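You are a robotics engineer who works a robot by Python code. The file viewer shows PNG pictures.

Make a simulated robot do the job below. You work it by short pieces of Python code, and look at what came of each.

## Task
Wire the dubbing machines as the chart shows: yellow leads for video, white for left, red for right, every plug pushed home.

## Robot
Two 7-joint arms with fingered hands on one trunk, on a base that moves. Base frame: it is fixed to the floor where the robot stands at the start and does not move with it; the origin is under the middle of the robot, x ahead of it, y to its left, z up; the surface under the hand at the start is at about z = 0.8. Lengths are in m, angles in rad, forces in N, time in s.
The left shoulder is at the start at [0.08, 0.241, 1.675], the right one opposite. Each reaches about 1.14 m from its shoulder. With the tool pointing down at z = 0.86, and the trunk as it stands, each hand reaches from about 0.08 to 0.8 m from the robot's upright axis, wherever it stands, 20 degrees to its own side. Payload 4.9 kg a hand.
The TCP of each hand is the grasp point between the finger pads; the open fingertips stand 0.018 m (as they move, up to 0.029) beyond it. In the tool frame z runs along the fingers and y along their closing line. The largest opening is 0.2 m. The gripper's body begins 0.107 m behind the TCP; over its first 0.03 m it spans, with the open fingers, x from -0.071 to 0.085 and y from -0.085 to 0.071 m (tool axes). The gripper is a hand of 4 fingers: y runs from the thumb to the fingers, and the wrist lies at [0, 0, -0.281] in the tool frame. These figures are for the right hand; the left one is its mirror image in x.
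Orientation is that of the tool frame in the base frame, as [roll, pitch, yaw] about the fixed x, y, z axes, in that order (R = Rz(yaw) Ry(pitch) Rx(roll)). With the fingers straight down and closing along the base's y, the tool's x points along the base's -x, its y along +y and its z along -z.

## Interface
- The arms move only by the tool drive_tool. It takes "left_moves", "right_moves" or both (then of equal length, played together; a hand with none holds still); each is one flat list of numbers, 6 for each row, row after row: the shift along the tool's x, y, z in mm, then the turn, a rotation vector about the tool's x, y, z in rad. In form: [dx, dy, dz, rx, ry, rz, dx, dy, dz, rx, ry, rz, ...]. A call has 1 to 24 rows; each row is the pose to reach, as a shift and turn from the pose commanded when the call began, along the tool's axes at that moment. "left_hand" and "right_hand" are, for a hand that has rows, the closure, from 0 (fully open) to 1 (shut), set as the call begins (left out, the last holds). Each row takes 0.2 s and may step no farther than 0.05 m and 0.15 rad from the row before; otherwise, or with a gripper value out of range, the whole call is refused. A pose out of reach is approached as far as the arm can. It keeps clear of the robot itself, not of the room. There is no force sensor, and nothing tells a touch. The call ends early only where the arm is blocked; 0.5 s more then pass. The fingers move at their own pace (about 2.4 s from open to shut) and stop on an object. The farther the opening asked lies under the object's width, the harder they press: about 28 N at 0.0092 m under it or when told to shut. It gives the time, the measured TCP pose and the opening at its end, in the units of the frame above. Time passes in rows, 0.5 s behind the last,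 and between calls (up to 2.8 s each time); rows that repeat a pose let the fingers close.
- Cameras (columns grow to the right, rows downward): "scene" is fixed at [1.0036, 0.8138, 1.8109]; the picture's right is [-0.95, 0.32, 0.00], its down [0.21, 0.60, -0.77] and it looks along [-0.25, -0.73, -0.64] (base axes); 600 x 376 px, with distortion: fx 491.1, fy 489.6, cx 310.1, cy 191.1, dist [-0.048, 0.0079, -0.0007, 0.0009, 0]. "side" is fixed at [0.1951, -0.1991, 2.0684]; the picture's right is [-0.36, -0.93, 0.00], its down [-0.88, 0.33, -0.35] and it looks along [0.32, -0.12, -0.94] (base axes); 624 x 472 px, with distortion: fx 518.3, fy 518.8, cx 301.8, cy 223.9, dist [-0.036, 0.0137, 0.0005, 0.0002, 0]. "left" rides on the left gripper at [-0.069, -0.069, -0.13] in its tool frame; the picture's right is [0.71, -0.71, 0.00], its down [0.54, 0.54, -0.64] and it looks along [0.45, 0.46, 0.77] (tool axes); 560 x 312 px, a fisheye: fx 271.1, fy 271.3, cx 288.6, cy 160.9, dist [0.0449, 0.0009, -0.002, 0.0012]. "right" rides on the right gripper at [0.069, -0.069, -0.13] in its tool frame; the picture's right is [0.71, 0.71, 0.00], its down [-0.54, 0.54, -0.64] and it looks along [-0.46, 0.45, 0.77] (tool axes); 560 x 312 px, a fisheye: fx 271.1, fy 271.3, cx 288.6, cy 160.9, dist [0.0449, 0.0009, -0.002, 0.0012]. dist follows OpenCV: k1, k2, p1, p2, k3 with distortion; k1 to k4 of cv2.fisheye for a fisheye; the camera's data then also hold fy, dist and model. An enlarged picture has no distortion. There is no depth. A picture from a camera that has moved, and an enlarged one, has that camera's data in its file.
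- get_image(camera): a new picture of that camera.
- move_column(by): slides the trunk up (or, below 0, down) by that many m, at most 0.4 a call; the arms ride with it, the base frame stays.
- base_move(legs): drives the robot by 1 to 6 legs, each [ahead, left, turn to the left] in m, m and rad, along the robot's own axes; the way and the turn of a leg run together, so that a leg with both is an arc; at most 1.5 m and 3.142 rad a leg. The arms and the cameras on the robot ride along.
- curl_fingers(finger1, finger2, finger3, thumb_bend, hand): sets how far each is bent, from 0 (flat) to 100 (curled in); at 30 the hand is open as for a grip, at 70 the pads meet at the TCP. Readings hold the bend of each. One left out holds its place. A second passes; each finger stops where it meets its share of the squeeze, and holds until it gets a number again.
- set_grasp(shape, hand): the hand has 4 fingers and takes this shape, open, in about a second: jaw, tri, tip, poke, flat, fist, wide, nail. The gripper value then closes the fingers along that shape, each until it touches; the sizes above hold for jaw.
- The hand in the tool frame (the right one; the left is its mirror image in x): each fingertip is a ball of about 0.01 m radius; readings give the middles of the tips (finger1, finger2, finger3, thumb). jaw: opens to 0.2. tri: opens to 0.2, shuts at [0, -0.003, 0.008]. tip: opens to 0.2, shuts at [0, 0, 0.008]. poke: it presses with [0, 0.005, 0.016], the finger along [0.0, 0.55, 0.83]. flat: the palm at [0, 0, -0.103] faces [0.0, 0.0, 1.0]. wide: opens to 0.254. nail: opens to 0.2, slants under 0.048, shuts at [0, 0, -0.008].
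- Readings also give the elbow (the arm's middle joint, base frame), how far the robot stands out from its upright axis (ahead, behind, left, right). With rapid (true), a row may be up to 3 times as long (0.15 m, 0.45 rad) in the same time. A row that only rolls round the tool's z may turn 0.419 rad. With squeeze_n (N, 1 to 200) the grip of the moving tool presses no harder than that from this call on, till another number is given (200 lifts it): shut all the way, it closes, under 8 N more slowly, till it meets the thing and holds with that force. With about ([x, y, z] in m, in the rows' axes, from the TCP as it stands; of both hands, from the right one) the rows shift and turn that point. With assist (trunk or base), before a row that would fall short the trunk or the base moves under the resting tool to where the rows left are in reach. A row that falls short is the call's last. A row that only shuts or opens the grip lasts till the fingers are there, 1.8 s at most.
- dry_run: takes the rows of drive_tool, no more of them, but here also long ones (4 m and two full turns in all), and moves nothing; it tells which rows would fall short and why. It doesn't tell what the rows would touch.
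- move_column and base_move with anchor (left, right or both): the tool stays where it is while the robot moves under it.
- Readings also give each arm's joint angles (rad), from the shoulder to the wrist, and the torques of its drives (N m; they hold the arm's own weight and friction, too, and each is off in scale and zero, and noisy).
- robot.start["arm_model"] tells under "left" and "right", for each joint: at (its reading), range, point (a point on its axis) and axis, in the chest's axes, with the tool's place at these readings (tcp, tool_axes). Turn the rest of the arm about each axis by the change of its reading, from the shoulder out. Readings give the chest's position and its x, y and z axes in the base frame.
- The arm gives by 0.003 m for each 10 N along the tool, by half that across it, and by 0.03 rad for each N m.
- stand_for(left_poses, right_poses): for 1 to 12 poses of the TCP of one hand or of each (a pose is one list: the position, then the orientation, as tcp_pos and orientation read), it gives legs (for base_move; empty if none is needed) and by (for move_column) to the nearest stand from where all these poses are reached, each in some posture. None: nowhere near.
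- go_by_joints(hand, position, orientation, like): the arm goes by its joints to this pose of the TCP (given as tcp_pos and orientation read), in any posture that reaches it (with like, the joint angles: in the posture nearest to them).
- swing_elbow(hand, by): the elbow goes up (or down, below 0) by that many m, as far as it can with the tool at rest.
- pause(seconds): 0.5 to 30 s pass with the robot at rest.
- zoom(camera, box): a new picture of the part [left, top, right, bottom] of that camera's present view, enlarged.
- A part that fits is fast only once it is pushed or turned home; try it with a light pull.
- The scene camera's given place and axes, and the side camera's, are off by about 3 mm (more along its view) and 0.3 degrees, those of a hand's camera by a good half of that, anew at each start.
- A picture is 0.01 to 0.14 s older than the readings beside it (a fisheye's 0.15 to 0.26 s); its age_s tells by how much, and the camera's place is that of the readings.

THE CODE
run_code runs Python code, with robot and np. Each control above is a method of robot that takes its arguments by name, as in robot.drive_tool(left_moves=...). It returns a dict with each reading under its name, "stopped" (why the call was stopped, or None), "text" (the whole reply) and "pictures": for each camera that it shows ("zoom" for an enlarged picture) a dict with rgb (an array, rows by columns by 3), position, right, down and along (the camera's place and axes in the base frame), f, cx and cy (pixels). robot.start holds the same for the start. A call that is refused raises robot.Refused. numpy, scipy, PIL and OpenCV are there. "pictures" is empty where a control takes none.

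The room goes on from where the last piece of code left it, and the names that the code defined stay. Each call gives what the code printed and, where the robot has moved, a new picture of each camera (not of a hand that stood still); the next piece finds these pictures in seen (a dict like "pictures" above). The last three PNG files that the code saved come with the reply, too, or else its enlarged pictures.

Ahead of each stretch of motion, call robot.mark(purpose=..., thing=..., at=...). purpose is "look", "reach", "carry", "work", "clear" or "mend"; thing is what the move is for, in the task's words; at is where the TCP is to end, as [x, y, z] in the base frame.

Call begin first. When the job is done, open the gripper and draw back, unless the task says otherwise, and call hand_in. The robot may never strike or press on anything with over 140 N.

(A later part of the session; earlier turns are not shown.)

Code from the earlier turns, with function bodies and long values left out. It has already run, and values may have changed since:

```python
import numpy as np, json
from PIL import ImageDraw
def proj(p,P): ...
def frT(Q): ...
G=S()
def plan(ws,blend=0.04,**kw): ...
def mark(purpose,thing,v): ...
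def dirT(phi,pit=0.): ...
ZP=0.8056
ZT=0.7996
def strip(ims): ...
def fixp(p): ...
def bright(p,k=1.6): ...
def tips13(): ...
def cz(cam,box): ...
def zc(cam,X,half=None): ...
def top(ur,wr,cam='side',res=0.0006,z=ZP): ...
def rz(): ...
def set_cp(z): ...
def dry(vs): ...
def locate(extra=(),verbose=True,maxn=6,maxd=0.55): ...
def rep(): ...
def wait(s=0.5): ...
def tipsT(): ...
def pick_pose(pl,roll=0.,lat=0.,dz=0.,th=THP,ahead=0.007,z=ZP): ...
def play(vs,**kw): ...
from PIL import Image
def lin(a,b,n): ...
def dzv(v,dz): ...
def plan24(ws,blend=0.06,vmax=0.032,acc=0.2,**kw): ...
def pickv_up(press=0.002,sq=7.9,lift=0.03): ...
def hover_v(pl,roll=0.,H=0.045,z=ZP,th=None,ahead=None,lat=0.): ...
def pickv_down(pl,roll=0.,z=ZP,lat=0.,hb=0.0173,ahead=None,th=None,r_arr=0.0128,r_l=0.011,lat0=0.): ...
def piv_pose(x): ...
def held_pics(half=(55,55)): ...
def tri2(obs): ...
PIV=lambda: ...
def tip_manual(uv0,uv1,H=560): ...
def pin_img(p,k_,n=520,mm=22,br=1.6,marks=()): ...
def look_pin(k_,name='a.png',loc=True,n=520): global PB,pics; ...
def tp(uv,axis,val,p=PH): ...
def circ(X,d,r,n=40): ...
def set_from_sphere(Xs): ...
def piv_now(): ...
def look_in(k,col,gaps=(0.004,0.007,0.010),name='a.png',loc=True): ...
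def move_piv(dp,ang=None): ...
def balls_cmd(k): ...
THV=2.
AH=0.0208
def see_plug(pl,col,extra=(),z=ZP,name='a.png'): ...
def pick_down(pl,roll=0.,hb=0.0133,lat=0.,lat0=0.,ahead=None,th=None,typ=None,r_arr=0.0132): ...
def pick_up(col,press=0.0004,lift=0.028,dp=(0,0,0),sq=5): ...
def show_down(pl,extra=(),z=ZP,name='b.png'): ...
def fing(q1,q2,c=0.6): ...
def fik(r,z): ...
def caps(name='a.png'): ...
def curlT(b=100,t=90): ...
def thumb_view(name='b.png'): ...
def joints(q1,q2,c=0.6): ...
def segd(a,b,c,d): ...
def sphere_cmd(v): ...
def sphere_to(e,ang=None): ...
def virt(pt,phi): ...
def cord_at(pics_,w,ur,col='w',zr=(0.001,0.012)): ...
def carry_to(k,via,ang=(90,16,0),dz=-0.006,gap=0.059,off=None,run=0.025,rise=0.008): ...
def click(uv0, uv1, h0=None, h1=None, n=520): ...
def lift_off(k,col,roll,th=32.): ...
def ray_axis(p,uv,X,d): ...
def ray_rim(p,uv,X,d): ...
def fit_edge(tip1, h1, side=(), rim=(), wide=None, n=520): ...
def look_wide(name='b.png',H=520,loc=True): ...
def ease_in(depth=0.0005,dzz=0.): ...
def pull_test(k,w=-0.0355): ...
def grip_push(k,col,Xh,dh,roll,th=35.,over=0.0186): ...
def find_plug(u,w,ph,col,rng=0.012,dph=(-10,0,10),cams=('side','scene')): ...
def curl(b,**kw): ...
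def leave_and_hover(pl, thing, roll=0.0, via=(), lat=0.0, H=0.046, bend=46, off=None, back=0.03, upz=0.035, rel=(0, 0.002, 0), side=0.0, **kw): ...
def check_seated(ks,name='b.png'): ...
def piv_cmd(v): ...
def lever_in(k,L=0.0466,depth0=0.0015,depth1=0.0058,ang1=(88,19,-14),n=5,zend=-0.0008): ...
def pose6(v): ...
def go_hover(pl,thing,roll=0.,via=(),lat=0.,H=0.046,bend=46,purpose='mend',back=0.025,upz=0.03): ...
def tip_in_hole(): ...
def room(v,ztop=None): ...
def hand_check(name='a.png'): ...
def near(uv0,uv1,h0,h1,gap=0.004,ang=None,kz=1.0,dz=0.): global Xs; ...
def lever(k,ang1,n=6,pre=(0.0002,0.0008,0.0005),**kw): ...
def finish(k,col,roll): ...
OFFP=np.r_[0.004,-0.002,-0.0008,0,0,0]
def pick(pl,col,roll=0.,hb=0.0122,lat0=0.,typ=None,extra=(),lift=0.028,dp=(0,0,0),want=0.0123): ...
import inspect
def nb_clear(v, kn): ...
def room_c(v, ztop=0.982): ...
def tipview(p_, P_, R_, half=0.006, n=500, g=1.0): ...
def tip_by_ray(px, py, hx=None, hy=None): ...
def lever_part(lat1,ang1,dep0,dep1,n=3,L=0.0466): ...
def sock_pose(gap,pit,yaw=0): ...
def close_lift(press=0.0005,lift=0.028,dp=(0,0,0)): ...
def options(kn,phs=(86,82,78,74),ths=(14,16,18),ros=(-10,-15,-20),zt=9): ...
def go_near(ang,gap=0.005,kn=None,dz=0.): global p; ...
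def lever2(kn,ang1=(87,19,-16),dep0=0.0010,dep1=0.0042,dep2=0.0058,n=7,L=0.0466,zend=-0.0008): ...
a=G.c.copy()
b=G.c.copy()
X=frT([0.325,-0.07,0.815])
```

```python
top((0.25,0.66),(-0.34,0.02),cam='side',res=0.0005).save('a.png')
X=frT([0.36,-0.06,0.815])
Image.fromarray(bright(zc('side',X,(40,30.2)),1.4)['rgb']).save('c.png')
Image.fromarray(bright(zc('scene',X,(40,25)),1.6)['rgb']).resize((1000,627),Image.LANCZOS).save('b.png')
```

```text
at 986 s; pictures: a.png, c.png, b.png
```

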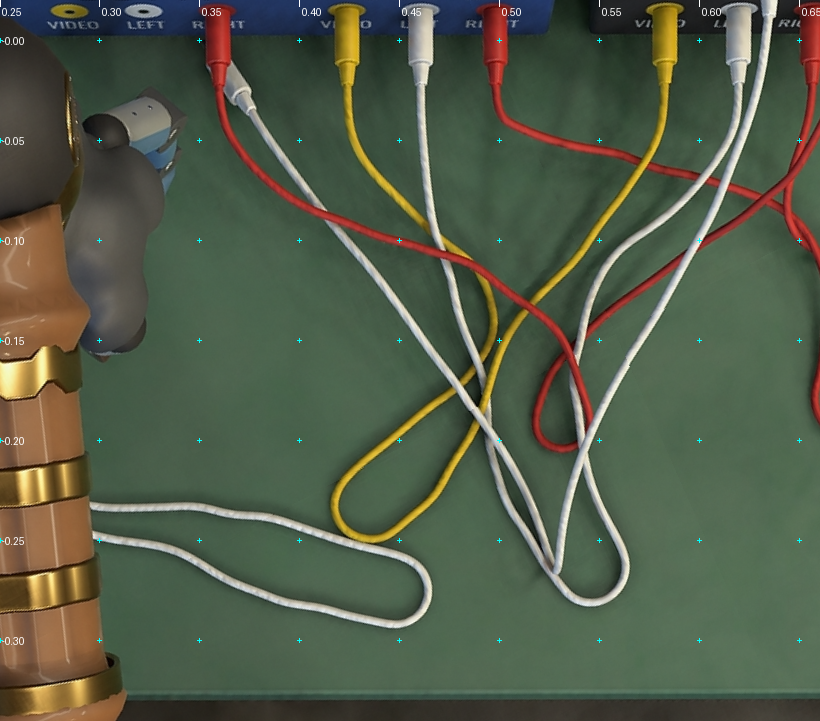

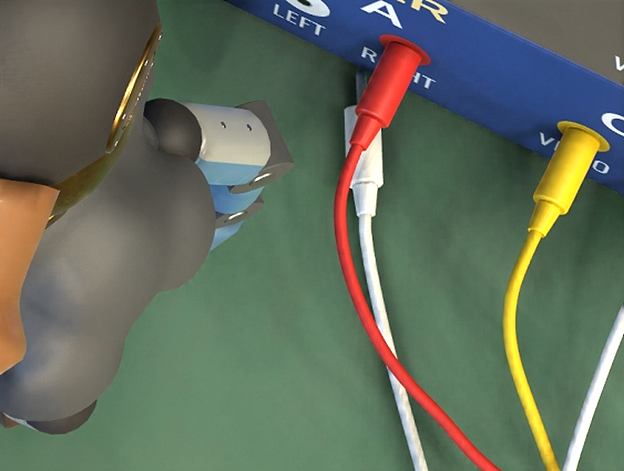

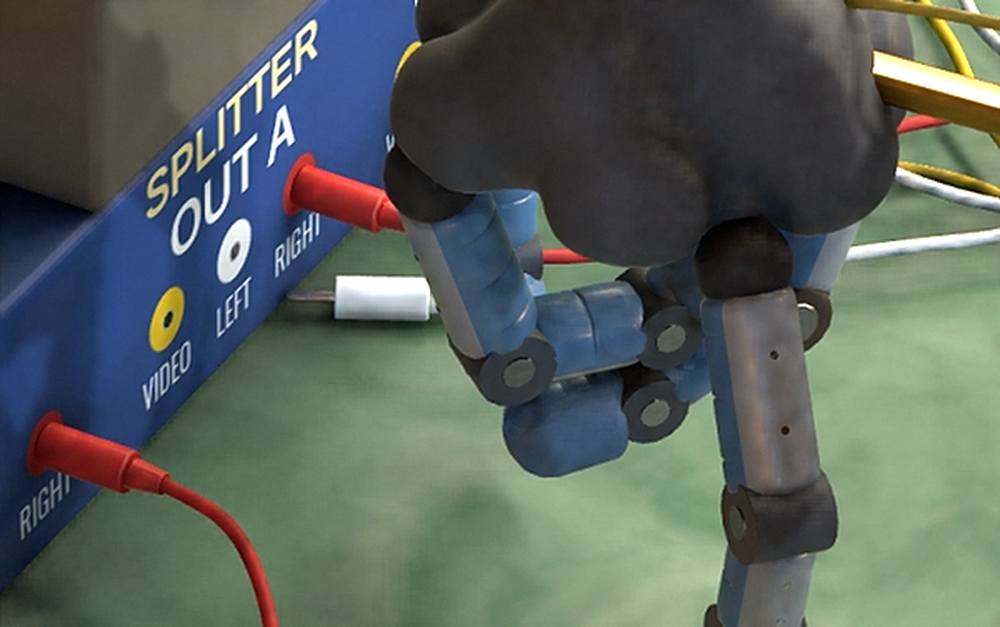

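```python
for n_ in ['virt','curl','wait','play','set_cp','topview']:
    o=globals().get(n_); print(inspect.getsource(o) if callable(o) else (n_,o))
top((0.36,0.58),(-0.30,-0.06),cam='side',res=0.0003).save('a.png')
top((0.36,0.68),(-0.34,-0.06),cam='scene',res=0.0004).save('b.png')
```

```text
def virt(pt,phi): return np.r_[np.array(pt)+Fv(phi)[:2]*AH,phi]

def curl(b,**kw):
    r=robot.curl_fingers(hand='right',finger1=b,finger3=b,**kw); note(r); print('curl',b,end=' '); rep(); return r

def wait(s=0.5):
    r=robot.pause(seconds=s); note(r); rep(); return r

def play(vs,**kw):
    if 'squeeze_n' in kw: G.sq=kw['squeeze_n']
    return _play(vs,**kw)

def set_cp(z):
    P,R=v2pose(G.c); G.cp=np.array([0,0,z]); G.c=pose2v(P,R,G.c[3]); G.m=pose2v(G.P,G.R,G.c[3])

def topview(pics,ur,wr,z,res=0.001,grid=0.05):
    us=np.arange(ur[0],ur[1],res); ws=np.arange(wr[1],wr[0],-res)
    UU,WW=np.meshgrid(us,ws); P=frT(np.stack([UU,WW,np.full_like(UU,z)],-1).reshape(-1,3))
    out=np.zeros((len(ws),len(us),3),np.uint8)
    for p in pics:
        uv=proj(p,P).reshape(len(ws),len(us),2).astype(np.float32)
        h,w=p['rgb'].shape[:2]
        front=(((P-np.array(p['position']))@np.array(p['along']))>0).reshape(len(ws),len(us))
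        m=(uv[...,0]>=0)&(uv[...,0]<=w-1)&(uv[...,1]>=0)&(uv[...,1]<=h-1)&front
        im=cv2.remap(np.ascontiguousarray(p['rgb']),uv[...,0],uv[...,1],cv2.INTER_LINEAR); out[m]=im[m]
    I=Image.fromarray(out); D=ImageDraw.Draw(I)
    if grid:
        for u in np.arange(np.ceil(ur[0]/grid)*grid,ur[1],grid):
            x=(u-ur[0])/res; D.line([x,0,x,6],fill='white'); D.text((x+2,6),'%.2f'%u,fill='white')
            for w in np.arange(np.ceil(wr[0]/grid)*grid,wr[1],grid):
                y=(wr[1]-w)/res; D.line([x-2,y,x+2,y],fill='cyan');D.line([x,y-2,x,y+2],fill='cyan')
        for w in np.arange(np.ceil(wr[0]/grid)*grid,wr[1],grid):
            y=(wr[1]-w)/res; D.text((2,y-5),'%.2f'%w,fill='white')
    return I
at 986 s; pictures: a.png, b.png
```

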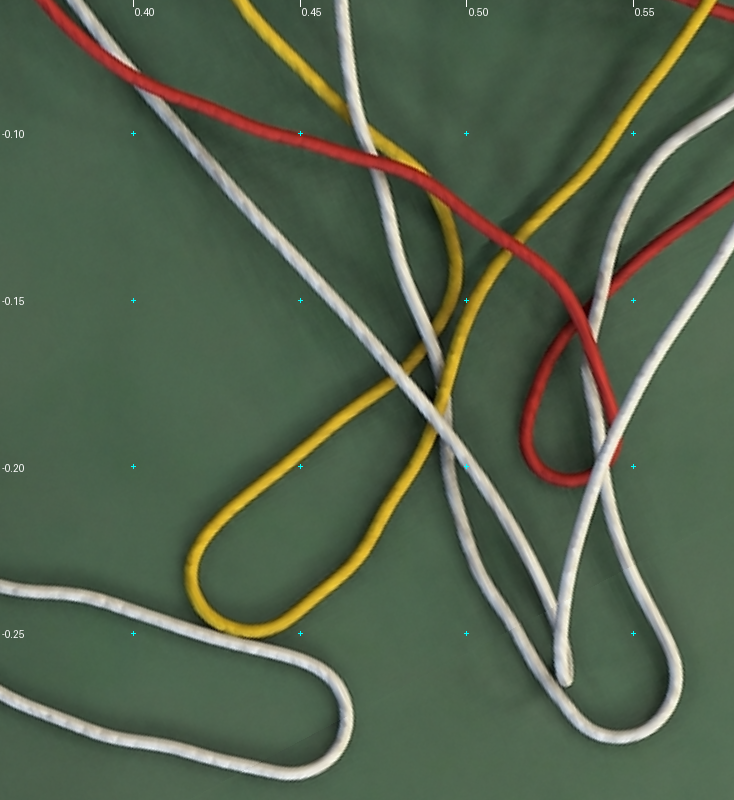

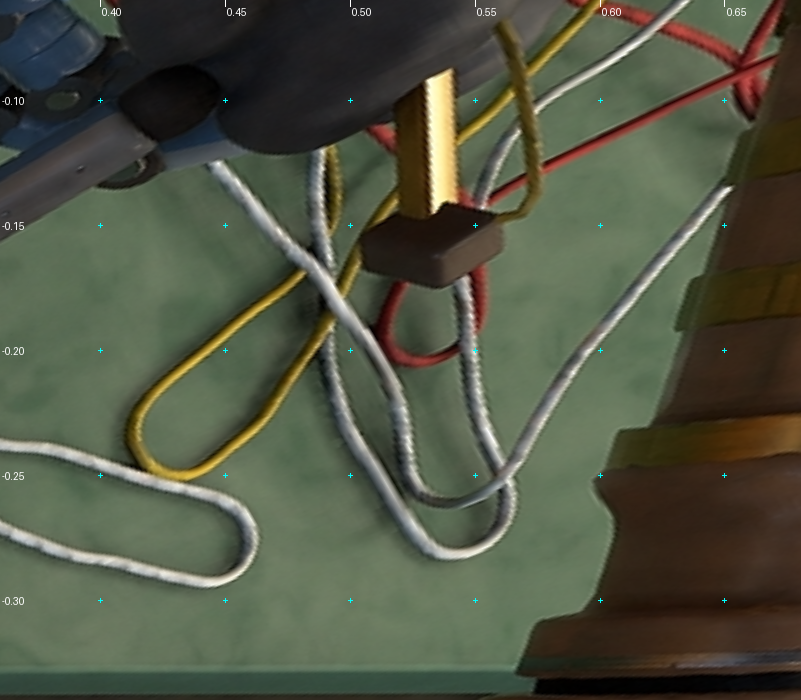

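```python
plc=virt((0.4495,-0.1385),130.5); G.thing='white lead, its cord'
h=hover_v(plc,-12,H=0.05)-OFFP; print(np.round(h,4),G.cp)
set_cp(0.)
vs=plan24([np.array([0.35,-0.15,0.85,135,2,-6.]),h],blend=0.04,vmax=0.035,acc=0.3)
if dry(vs):
    mark('mend',G.thing,h); play(vs)
    locate(); X=frT([0.4495,-0.1385,ZT+0.010])
    p=fixp(zc('right',X,(60,60))); I=Image.fromarray(bright(p,1.6)['rgb']); dr=ImageDraw.Draw(I)
    for s in np.linspace(-0.03,0.03,13):
        a,b=proj(p,X+dirT(130.5)*s)[0]; dr.ellipse([a-2,b-2,a+2,b+2],fill='magenta' if abs(s)>1e-6 else 'red')
    I.save('a.png')
```

```text
[  0.4461  -0.1352   0.8333 130.5      2.     -12.    ] [0.    0.    0.008]
every row is in reach
t 988.0  | cmd [ 0.4461 -0.1352  0.8333] [130.5   2.  -12. ] | m-c [ 3.5 -1.1  0.7] | r,z,x,y [70.4  7.9  0.   0. ] | F [ 1.1  0.9 -3.6]
locate ['SA_L', 'SI_L', 'SI_V', 'RO_V'] true-meas [ 0.6 -1.1 -0.5] true-cmd [ 4.1 -2.2  0.3] [0.18 0.17 0.35] res mm 0.09
at 988 s; pictures: scene, right, side, a.png
```

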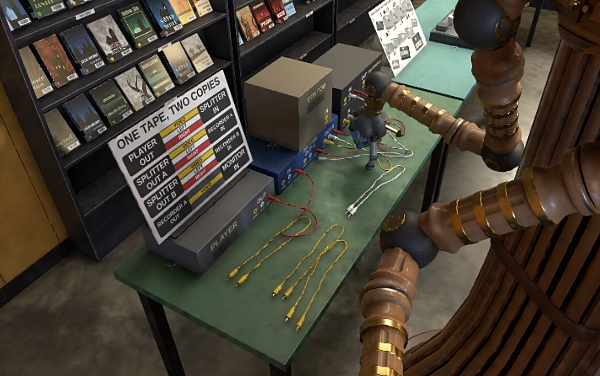

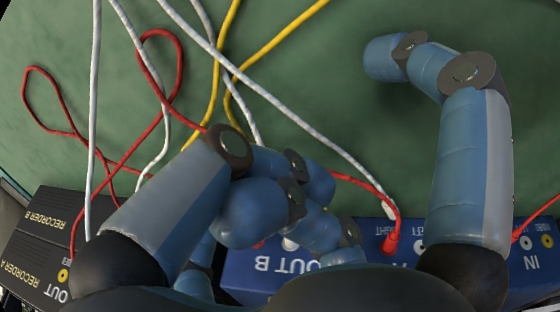

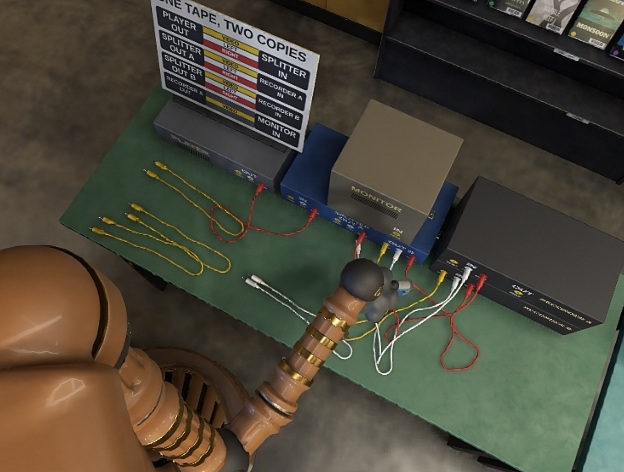

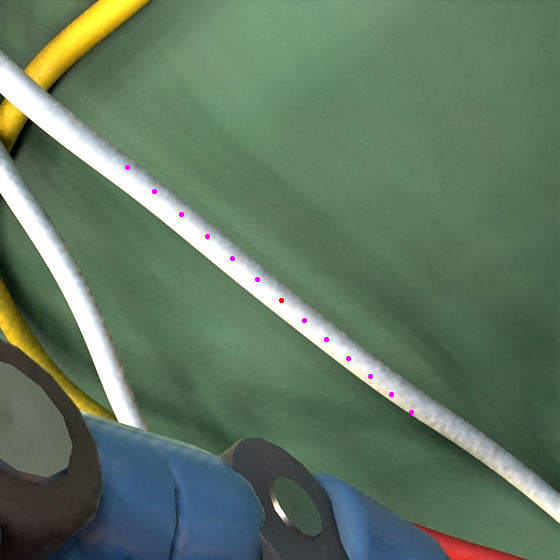

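```python
G.t[2]-=0.001
pick_down(plc,roll=-12,hb=0.0140,typ=[0.0042,-0.002,-0.001],r_arr=0.014)
locate(); print([np.round(t*1000,1) for t in tipsT()])
X=frT([0.4495,-0.1385,ZT+0.008]); strip([Image.fromarray(bright(a,1.7)['rgb']).resize((int(a['rgb'].shape[1]*450/a['rgb'].shape[0]),450)) for a in (fixp(zc('right',X,(60,60))),zc('scene',X,(25,15.7)))]).save('a.png')
```

```text
t 988.7  | cmd [ 0.4449 -0.1364  0.8341] [130.5   2.  -12. ] | m-c [ 3.7 -1.  -0.9] | r,z,x,y [69.4  8.  -1.   0.2] | F [ 1.4  0.9 -1.5]
curl 100 t 990.0  | cmd [ 0.4449 -0.1364  0.8341] [130.5   2.  -12. ] | m-c [ 3.4 -1.1 -0.8] | r,z,x,y [60.3  7.6  7.6  0.6] | F [ 1.1  0.8 -2.6]
t 992.3  | cmd [ 0.4449 -0.1364  0.8201] [130.5   2.  -12. ] | m-c [ 1.2 -3.   7. ] | r,z,x,y [41.2 -1.6 22.  -0.2] | F [  7.2   6.4 -19.7]
t 997.0  | cmd [ 0.4449 -0.1364  0.8047] [130.5   2.  -12. ] | m-c [-1.2 -1.9  7. ] | r,z,x,y [ 32.4 -11.4  22.7  -0.4] | F [  6.5   5.7 -16.5]
locate ['SI_L', 'SI_V', 'RO_V'] true-meas [ 1.3 -1.   0.3] true-cmd [ 0.1 -2.9  7.3] [0.19 0.1  1.64] res mm 0.08
[array([ 403.8, -176.6,   10.3]), array([ 450.5, -134.9,   29. ])]
at 997 s; pictures: scene, right, side, a.png
```

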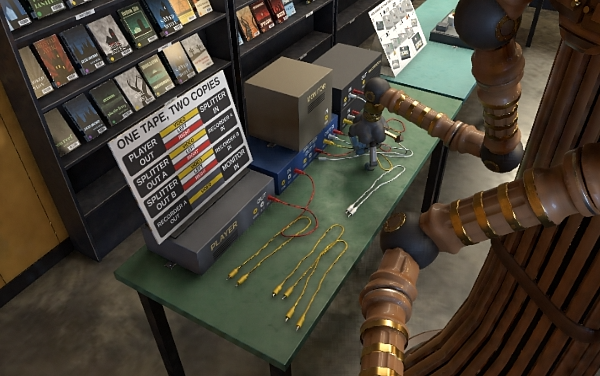

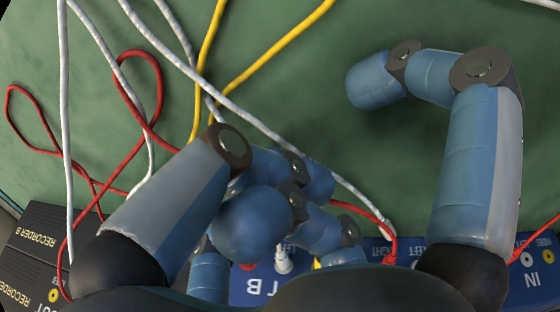

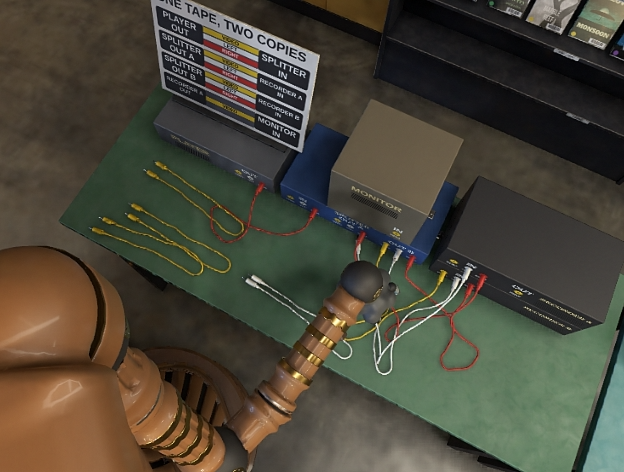

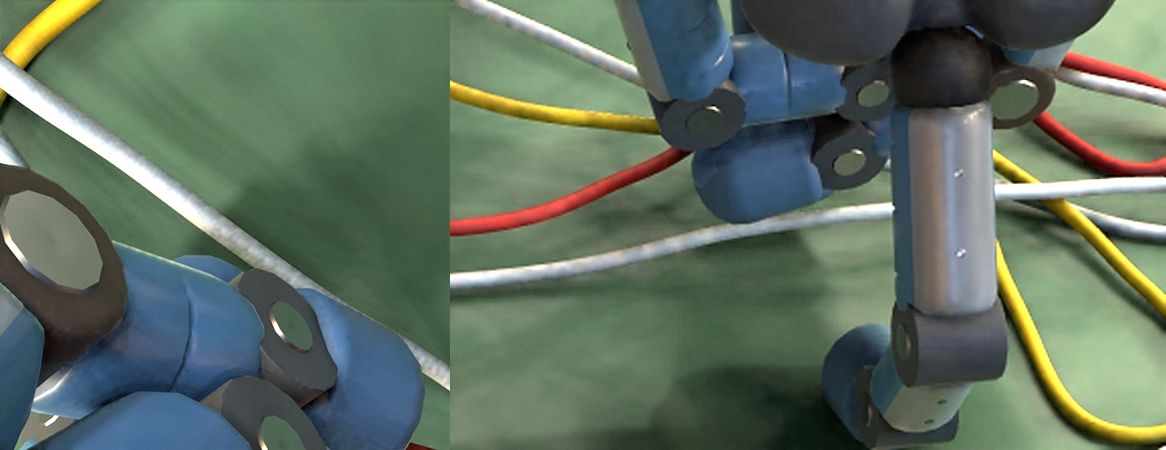

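```python
def pick_down(pl,roll=0.,hb=0.0133,lat=0.,lat0=0.,ahead=None,th=None,typ=None,r_arr=0.0132):
    th=THV if th is None else th; ahead=AH if ahead is None else ahead
    off=G.t-G.c; off[3:]=0
    if typ is not None: off[:3]=0.6*off[:3]+0.4*np.array(typ)
    G.offp=off.copy(); r0=float(np.clip(roll,-7,7))
    at=lambda H_,l=0.,ro=roll: pick_pose(pl,ro,lat+l,dz=H_-0.0168,th=th,ahead=ahead,z=ZP)-off
    H=hb-0.0097+0.0093; G.at=at; mark('reach',G.thing,at(H))
    play([at(0.044,lat0,r0)],squeeze_n=7.9); curl(100)
    r=rz()[0]; n=int(np.clip(round(((r-0.0255)/0.0152-0.5)/0.2),1,9))
    if abs(rz()[2])>0.004: print('STOP: fingers uneven'); return False
    play(lin(G.c,at(0.029,0,r0),n))
    r=rz()[0]; n=int(np.clip(round(((r-r_arr)/0.0042-0.25)/0.2),2,20))
    play(lin(G.c,at(H),n)+[at(H)],squeeze_n=1); return True
h=hover_v(plc,-6,H=0.046)-OFFP; print(np.round(h,4))
mark('mend',G.thing,h); play(plan([h],vmax=0.012),squeeze_n=200); curl(46); 
if rz()[0]<0.067: wait(0.5)
locate(); print(G.r['right_fingertips'])
X=frT([0.4495,-0.1385,ZT+0.010])
p=fixp(zc('right',X,(60,60))); I=Image.fromarray(bright(p,1.6)['rgb']); dr=ImageDraw.Draw(I)
for s in np.linspace(-0.03,0.03,13):
    a,b=proj(p,X+dirT(130.5)*s)[0]; dr.ellipse([a-2,b-2,a+2,b+2],fill='magenta' if abs(s)>1e-6 else 'red')
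I.save('a.png')
```

```text
[  0.4452  -0.1364   0.8371 130.5      2.      -6.    ]
t 998.8  | cmd [ 0.4452 -0.1364  0.8371] [130.5   2.   -6. ] | m-c [ 3.3 -0.2 -1.3] | r,z,x,y [32.8 -9.8 25.5 -0.9] | F [ 0.4  0.3 -1.2]
curl 46 t 1000.1  | cmd [ 0.4452 -0.1364  0.8371] [130.5   2.   -6. ] | m-c [ 3.4 -0.2 -1.4] | r,z,x,y [57.2  7.4  8.2  0.4] | F [ 0.2 -0.  -0.6]
t 1000.6  | cmd [ 0.4452 -0.1364  0.8371] [130.5   2.   -6. ] | m-c [ 3.4 -0.2 -1.5] | r,z,x,y [68.3  8.2  0.9 -0.4] | F [ 0.3  0.  -0.9]
locate ['SA_L', 'SI_L', 'RO_V', 'SI_V'] true-meas [ 1.1 -0.9  0.2] true-cmd [ 4.6 -1.1 -1.3] [ 0.11  0.34 -0.15] res mm 0.12
[[0.0692, -0.0006, 0.0081], [0.0004, -0.0242, -0.0704], [-0.0674, -0.0002, 0.0082], [0.0004, 0.0226, -0.0231]]
at 1001 s; pictures: scene, right, side, a.png
```

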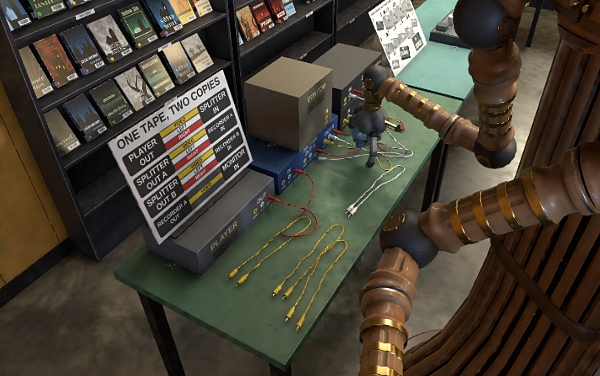

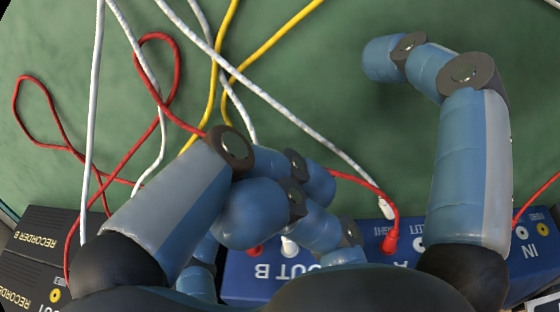

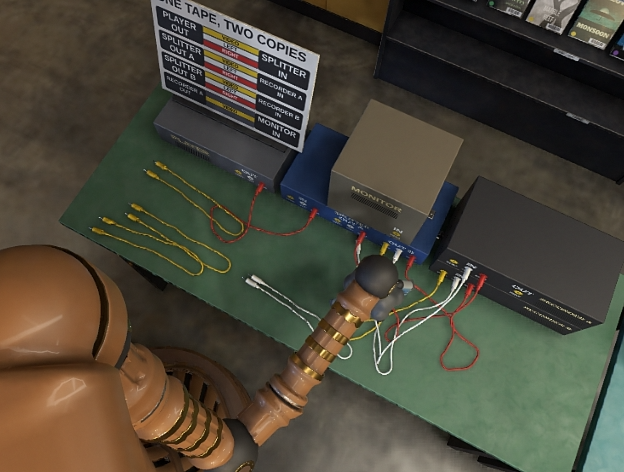

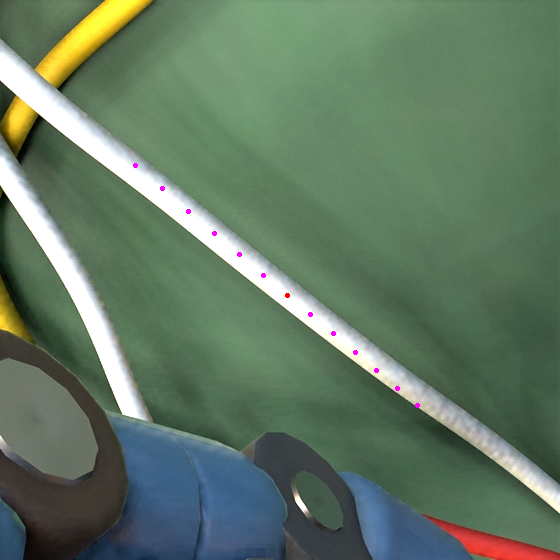

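```python
ok=pick_down(plc,roll=-10,hb=0.0135,typ=[0.0042,-0.002,-0.001],r_arr=0.014)
locate(); print([np.round(t*1000,1) for t in tipsT()],tips13())
X=frT([0.4495,-0.1385,ZT+0.008]); strip([Image.fromarray(bright(a,1.7)['rgb']).resize((int(a['rgb'].shape[1]*450/a['rgb'].shape[0]),450)) for a in (fixp(zc('right',X,(60,60))),zc('scene',X,(25,15.7)))]).save('a.png')
```

```text
t 1001.3  | cmd [ 0.4447 -0.1369  0.8355] [130.5   2.   -7. ] | m-c [ 5.1 -0.4 -1.5] | r,z,x,y [69.   8.2  0.3 -0.2] | F [-0.  -0.5  0.3]
curl 100 t 1002.6  | cmd [ 0.4447 -0.1369  0.8355] [130.5   2.   -7. ] | m-c [ 4.8 -0.6 -1.5] | r,z,x,y [51.6  5.9  0.2  0.1] | F [ 0.  -0.1 -0.4]
t 1004.3  | cmd [ 0.4447 -0.1369  0.8205] [130.5   2.   -7. ] | m-c [ 3.9  0.1 -1.2] | r,z,x,y [27.  -2.8  0.1  0.1] | F [-0.  -0.3  0.2]
t 1008.1  | cmd [ 0.4447 -0.137   0.8045] [130.5   2.  -10. ] | m-c [ 2.8 -0.  -1. ] | r,z,x,y [  9.8 -11.2  -0.1  -0.6] | F [ 0.  -0.5 -0.1]
locate ['SI_L'] true-meas [-0.1 -0.3 -0.7] true-cmd [ 2.6 -0.3 -1.7] [ 0.03 -0.01  0.07] res mm 0.05
[array([ 439.1, -145.4,   12.8]), array([ 454.1, -133.1,   15.6])] ([0.0097, -0.0004, -0.0115], [-0.0099, -0.0008, -0.0109])
at 1008 s; pictures: scene, right, side, a.png
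```

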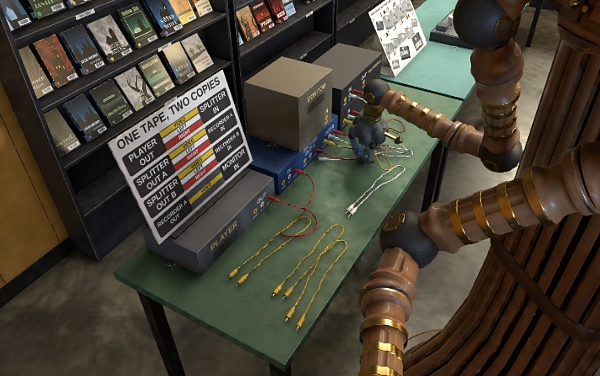

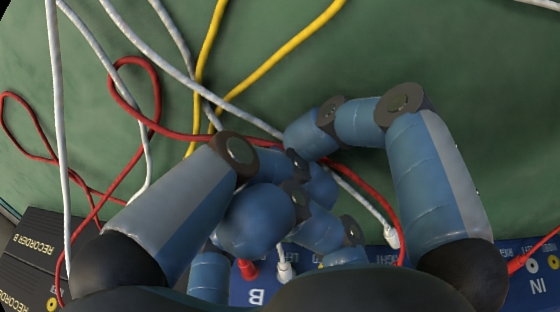

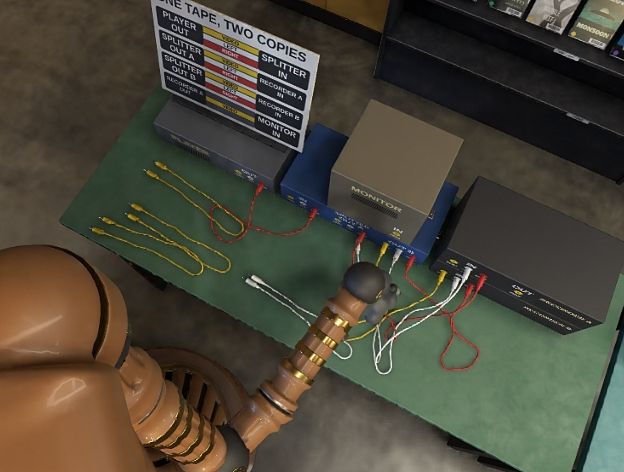

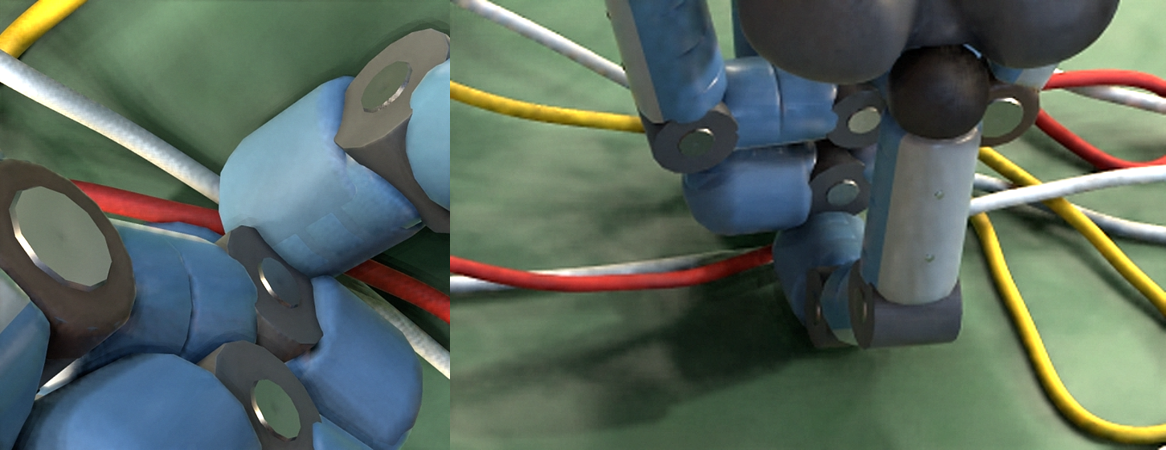

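```python
plc=virt((0.4655,-0.1575),130.5); h=hover_v(plc,-6,H=0.052)-OFFP
mark('mend',G.thing,h); play([G.c],squeeze_n=5); curl(46)
up=dzv(G.c,0.022); play(plan([up],vmax=0.008)); play(plan([h],vmax=0.012),squeeze_n=200)
if rz()[0]<0.067: wait(0.5)
locate(); print(G.r['right_fingertips'])
def cord_view(pt,ph,z,name='a.png'):
    X=frT([pt[0],pt[1],ZT+z]); ims=[]
    for p in (fixp(zc('right',X,(70,70))),zc('scene',X,(32,20))):
        I=Image.fromarray(bright(p,1.6)['rgb']); dr=ImageDraw.Draw(I)
        for s in np.linspace(-0.03,0.03,13):
            a,b=proj(p,X+dirT(ph)*s)[0]; dr.ellipse([a-1.5,b-1.5,a+1.5,b+1.5],fill='magenta' if abs(s)>1e-6 else 'blue')
        ims.append(I.resize((int(I.width*560/I.height),560),Image.LANCZOS))
    strip(ims).save(name)
cord_view((0.4655,-0.1575),130.5,0.011)
```

```text
t 1008.8  | cmd [ 0.4447 -0.137   0.8045] [130.5   2.  -10. ] | m-c [ 2.8 -0.1 -1.1] | r,z,x,y [  9.9 -12.8  -0.3   0.4] | F [-0.1 -0.1 -0.2]
curl 46 t 1010.2  | cmd [ 0.4447 -0.137   0.8045] [130.5   2.  -10. ] | m-c [ 3.4 -1.  -1.8] | r,z,x,y [16.7 -7.7 -1.8 -0. ] | F [-0.4 -0.5 -2. ]
t 1012.4  | cmd [ 0.4447 -0.137   0.8265] [130.5   2.  -10. ] | m-c [ 3.7 -1.  -0.9] | r,z,x,y [35.   1.8 -5.  -0.6] | F [ 0.3 -0.4  0.3]
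t 1014.1  | cmd [ 0.4612 -0.1554  0.8431] [130.5   2.   -6. ] | m-c [ 4.2  0.6 -3.3] | r,z,x,y [69.6  8.  -0.5  0.4] | F [-0.  -0.2 -1. ]
locate ['SI_L', 'SI_V'] true-meas [-0.5 -0.3  0.6] true-cmd [ 3.7  0.3 -2.7] [ 0.1   0.15 -0.28] res mm 0.04
[[0.0691, 0.0004, 0.0082], [0.0001, -0.024, -0.0722], [-0.0701, 0.0004, 0.0078], [0.0005, 0.0229, -0.0249]]
at 1014 s; pictures: scene, right, side, a.png
```

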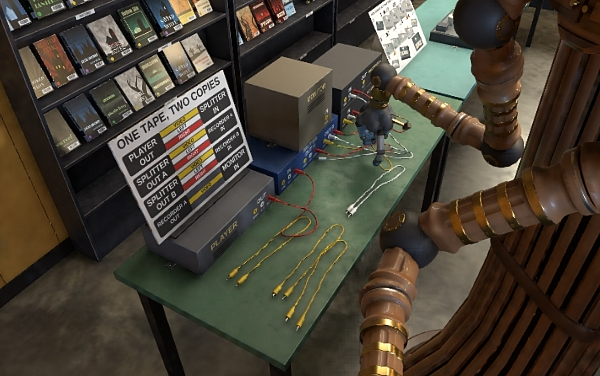

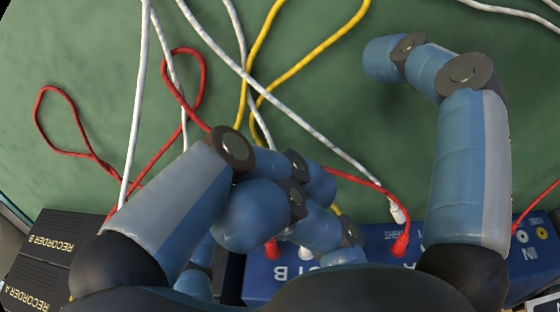

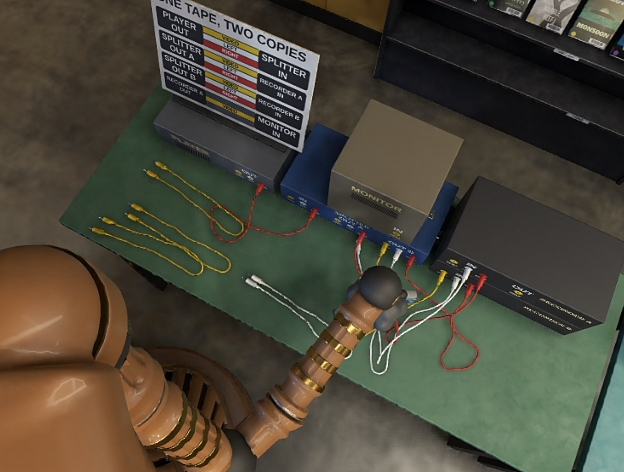

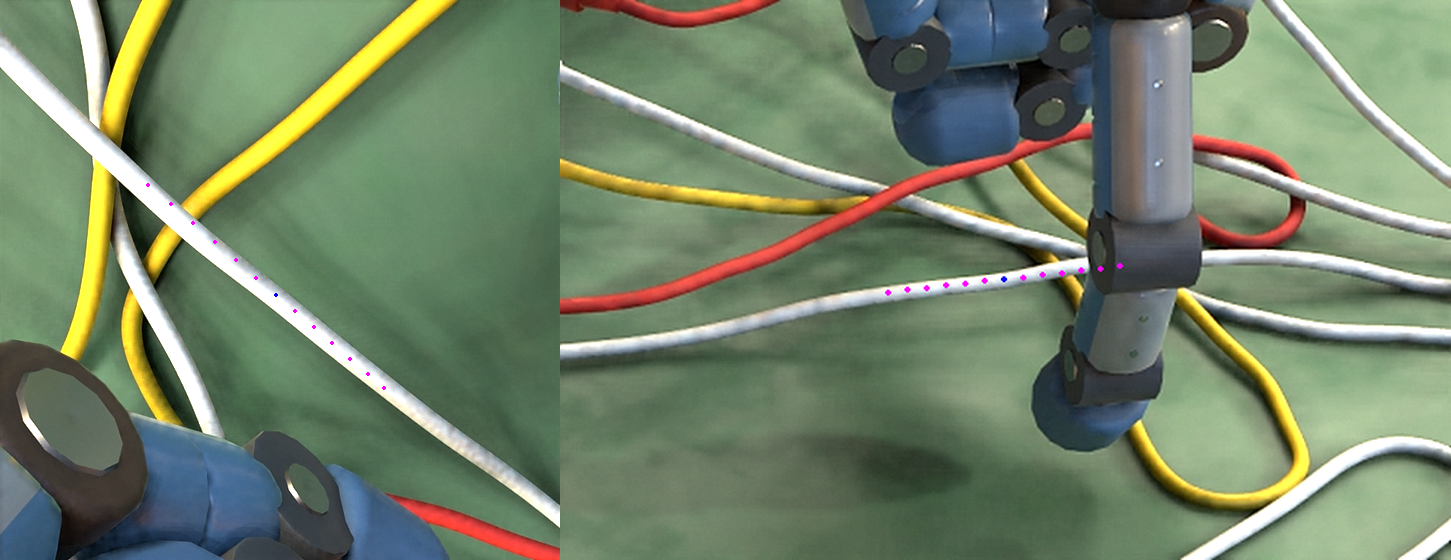

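```python
def pick_down_hi(pl,roll,hb,typ,r_arr=0.014,Hm=0.040,r_m=0.0235):
    off=G.t-G.c; off[3:]=0; off[:3]=0.5*off[:3]+0.5*np.array(typ); G.offp=off.copy(); r0=float(np.clip(roll,-7,7))
    at=lambda H_,ro=roll: pick_pose(pl,ro,0,dz=H_-0.0168,th=THV,ahead=AH,z=ZP)-off
    H=hb-0.0004; G.at=at; mark('reach',G.thing,at(H))
    play([at(0.05,r0)],squeeze_n=7.9); curl(100)
    n=int(np.clip(round(((rz()[0]-r_m)/0.0152-0.5)/0.2),1,9)); play(lin(G.c,at(Hm,r0),n))
    n=int(np.clip(round(((rz()[0]-r_arr)/0.0042-0.25)/0.2),2,20)); play(lin(G.c,at(H),n)+[at(H)],squeeze_n=1)
plc=virt((0.4625,-0.154),130.5)
pick_down_hi(plc,-8,0.0150,[0.0035,-0.0008,-0.0016],r_arr=0.0155)
locate(); print([np.round(t*1000,1) for t in tipsT()],tips13())
cord_view((0.4625,-0.154),130.5,0.008)
```

```text
t 1014.8  | cmd [ 0.4586 -0.1536  0.8425] [130.5   2.   -7. ] | m-c [ 4.1  0.1 -0.8] | r,z,x,y [69.6  8.  -0.5  0.4] | F [ 0.4 -0.1 -0.7]
curl 100 t 1016.1  | cmd [ 0.4586 -0.1536  0.8425] [130.5   2.   -7. ] | m-c [ 4.  -0.1 -1.2] | r,z,x,y [53.8  7.8 -0.8  0. ] | F [ 0.3  0.1 -0.5]
t 1018.0  | cmd [ 0.4586 -0.1536  0.8325] [130.5   2.   -7. ] | m-c [ 3.1 -1.7 -0.5] | r,z,x,y [25.1 -3.  -0.6  0. ] | F [ 0.4  0.2 -1. ]
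t 1020.7  | cmd [ 0.4585 -0.1536  0.8071] [130.5   2.   -8. ] | m-c [ 4.  -1.2 -0.9] | r,z,x,y [ 10.3 -10.7  -0.5   0. ] | F [ 0.2  0.  -0.5]
locate ['SI_L'] true-meas [-0.  -0.1 -0.4] true-cmd [ 3.9 -1.3 -1.2] [ 0.13  0.24 -0.03] res mm 0.03
[array([ 454.2, -162.4,   15. ]), array([ 469.8, -149.4,   18.7])] ([0.0098, 0.0001, -0.0103], [-0.0108, -0.0001, -0.0111])
at 1021 s; pictures: scene, right, side, a.png
```

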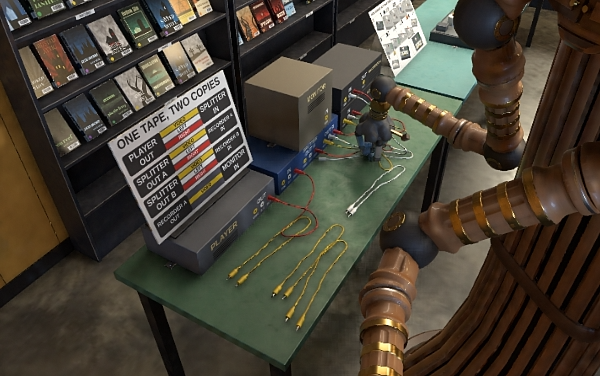

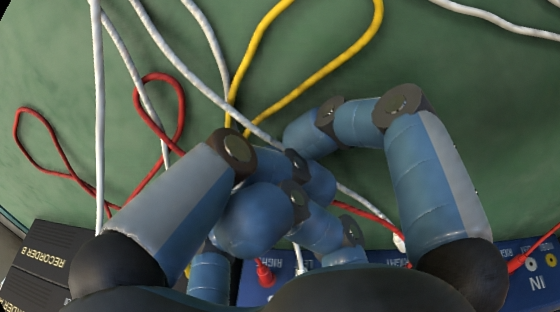

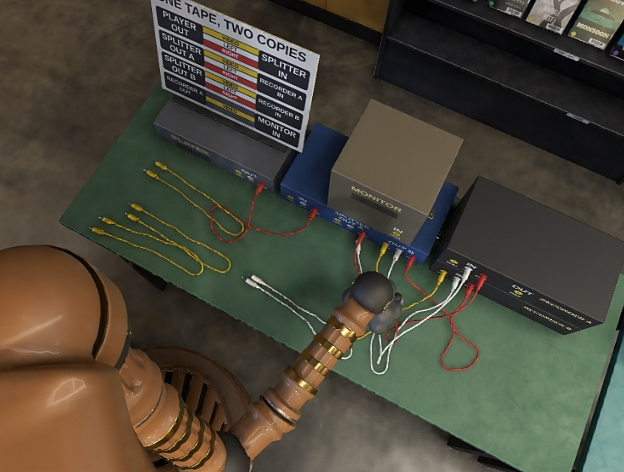

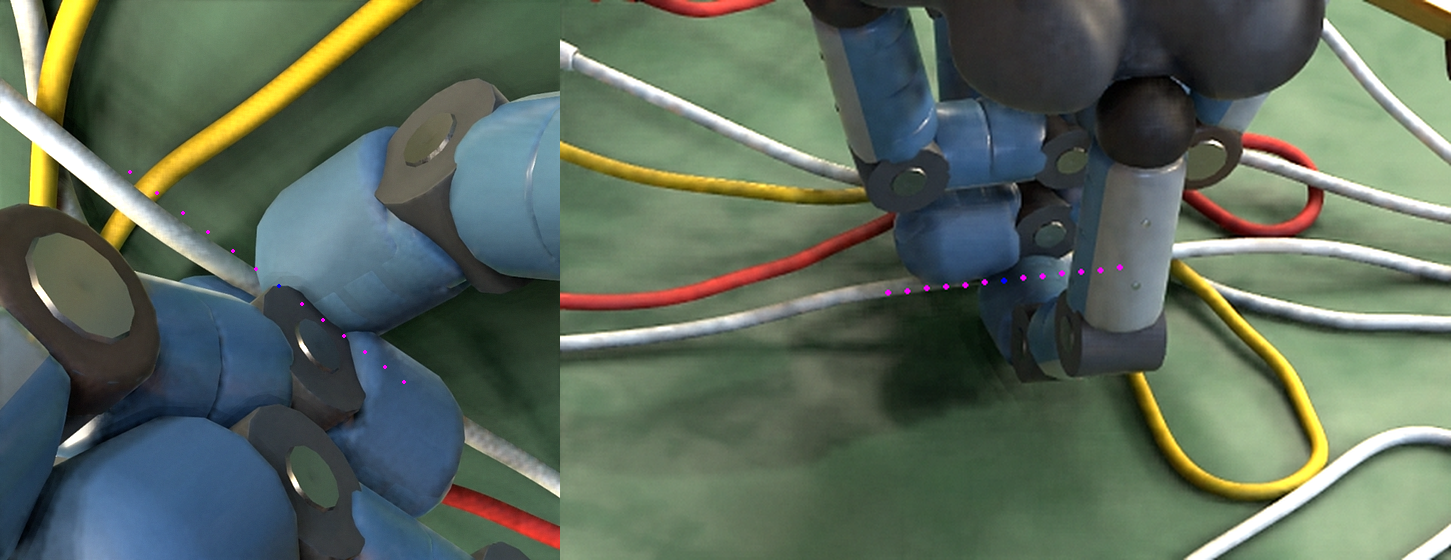

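```python
def tract(path,end,n=14):
    P=np.linspace(path[0],end,n); L=np.linalg.norm(P[1]-P[0])
    for a,b in zip(path[:-1],path[1:]):
        for q in np.linspace(a,b,40):
            P[0]=q
            for i in range(1,n): d=P[i]-P[i-1]; P[i]=P[i-1]+d/np.linalg.norm(d)*L
    return np.round(P[-1],3),np.round(np.degrees(np.arctan2(*(P[-1]-P[-3])[::-1])))
path=np.array([[.4625,-.154],[.425,-.195],[.385,-.25],[.372,-.305]])
print(tract(path,np.array([.364,-.018])))
play([dzv(G.c,-0.001)],squeeze_n=8); curl(100)
up=dzv(G.c,0.014); mark('mend',G.thing+', draw the plug back',[.368,-.303,.82,95,2,0])
play([G.c+(up-G.c)*x for x in (0.15,0.5,1)]); print(tips13())
cord_view((0.4625,-0.154),130.5,0.021)
```

```text
(array([ 0.433, -0.151]), np.float64(82.0))
t 1021.5  | cmd [ 0.4585 -0.1536  0.8061] [130.5   2.   -8. ] | m-c [ 4.6 -1.4 -1.2] | r,z,x,y [  9.8 -11.6  -0.5   0.3] | F [ 0.1  0.3 -0.7]
curl 100 t 1022.9  | cmd [ 0.4585 -0.1536  0.8061] [130.5   2.   -8. ] | m-c [ 4.1 -1.6 -1.1] | r,z,x,y [  9.9 -12.2  -0.3   0.9] | F [0.  0.  0.2]
t 1024.0  | cmd [ 0.4585 -0.1536  0.8201] [130.5   2.   -8. ] | m-c [ 4.6 -0.9 -2. ] | r,z,x,y [  8.7 -12.2  -1.5   1.4] | F [ 0.4  0.1 -0.3]
([0.0072, 0.002, -0.012], [-0.0102, 0.0007, -0.0123])
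at 1024 s; pictures: scene, right, side, a.png
```

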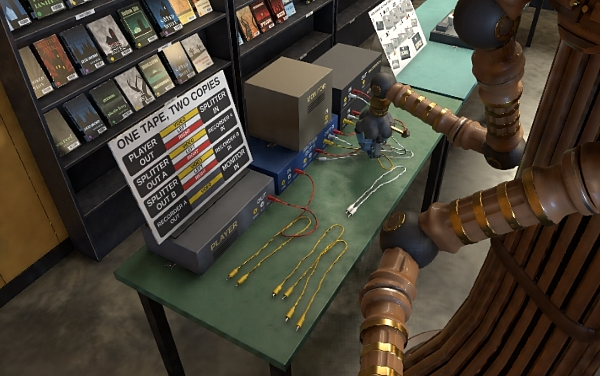

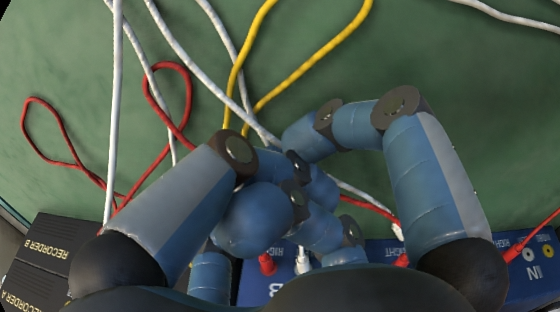

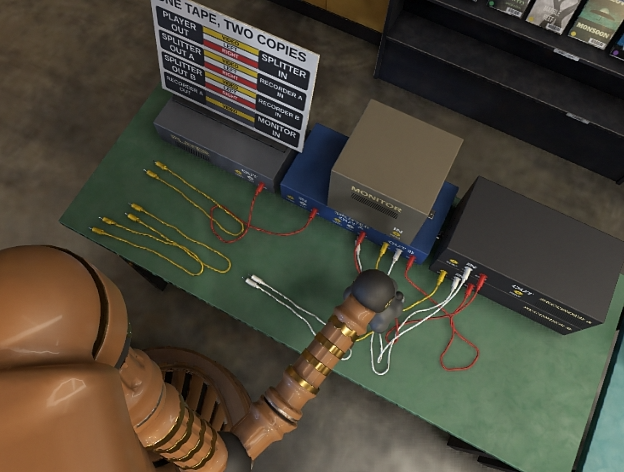

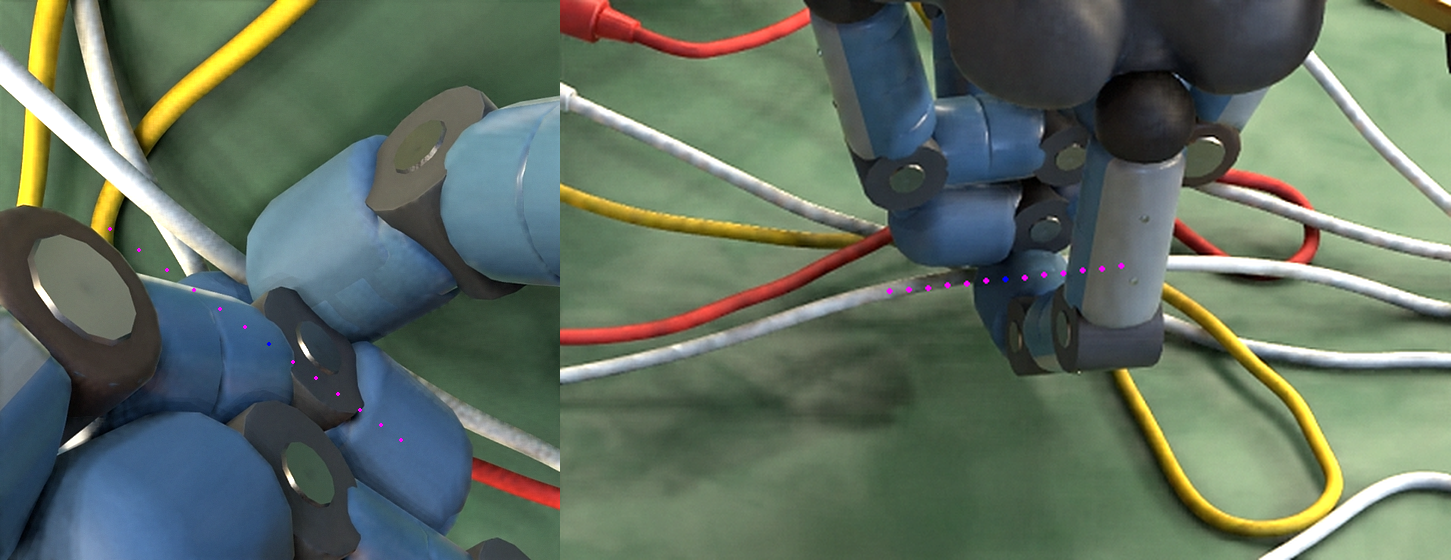

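```python
z=G.c[2]+0.003
vs=plan24([np.array([0.413,-0.188,z,118,2,-4.]),np.array([0.365,-0.238,z,100,2,0.]),np.array([0.345,-0.292,z,92,2,0.])],blend=0.04,vmax=0.016,wmax=0.1); print(len(vs))
if dry(vs):
    mark('mend',G.thing+', draw the plug back',vs[-1]); play(vs); print(tips13())
top((0.25,0.66),(-0.34,0.02),cam='side',res=0.0005).save('a.png')
X=frT([0.38,-0.16,0.815]); Image.fromarray(bright(zc('scene',X,(50,31.3)),1.5)['rgb']).resize((1000,627),Image.LANCZOS).save('b.png')
```

```text
16
every row is in reach
t 1028.3  | cmd [ 0.345  -0.292   0.8231] [92.  2.  0.] | m-c [ 3.3 -2.2 -1.4] | r,z,x,y [  8.7 -12.2  -1.5   1.4] | F [-0.3 -0.4 -0.1]
([0.0072, 0.002, -0.012], [-0.0102, 0.0007, -0.0123])
at 1028 s; pictures: scene, right, side, a.png, b.png
```

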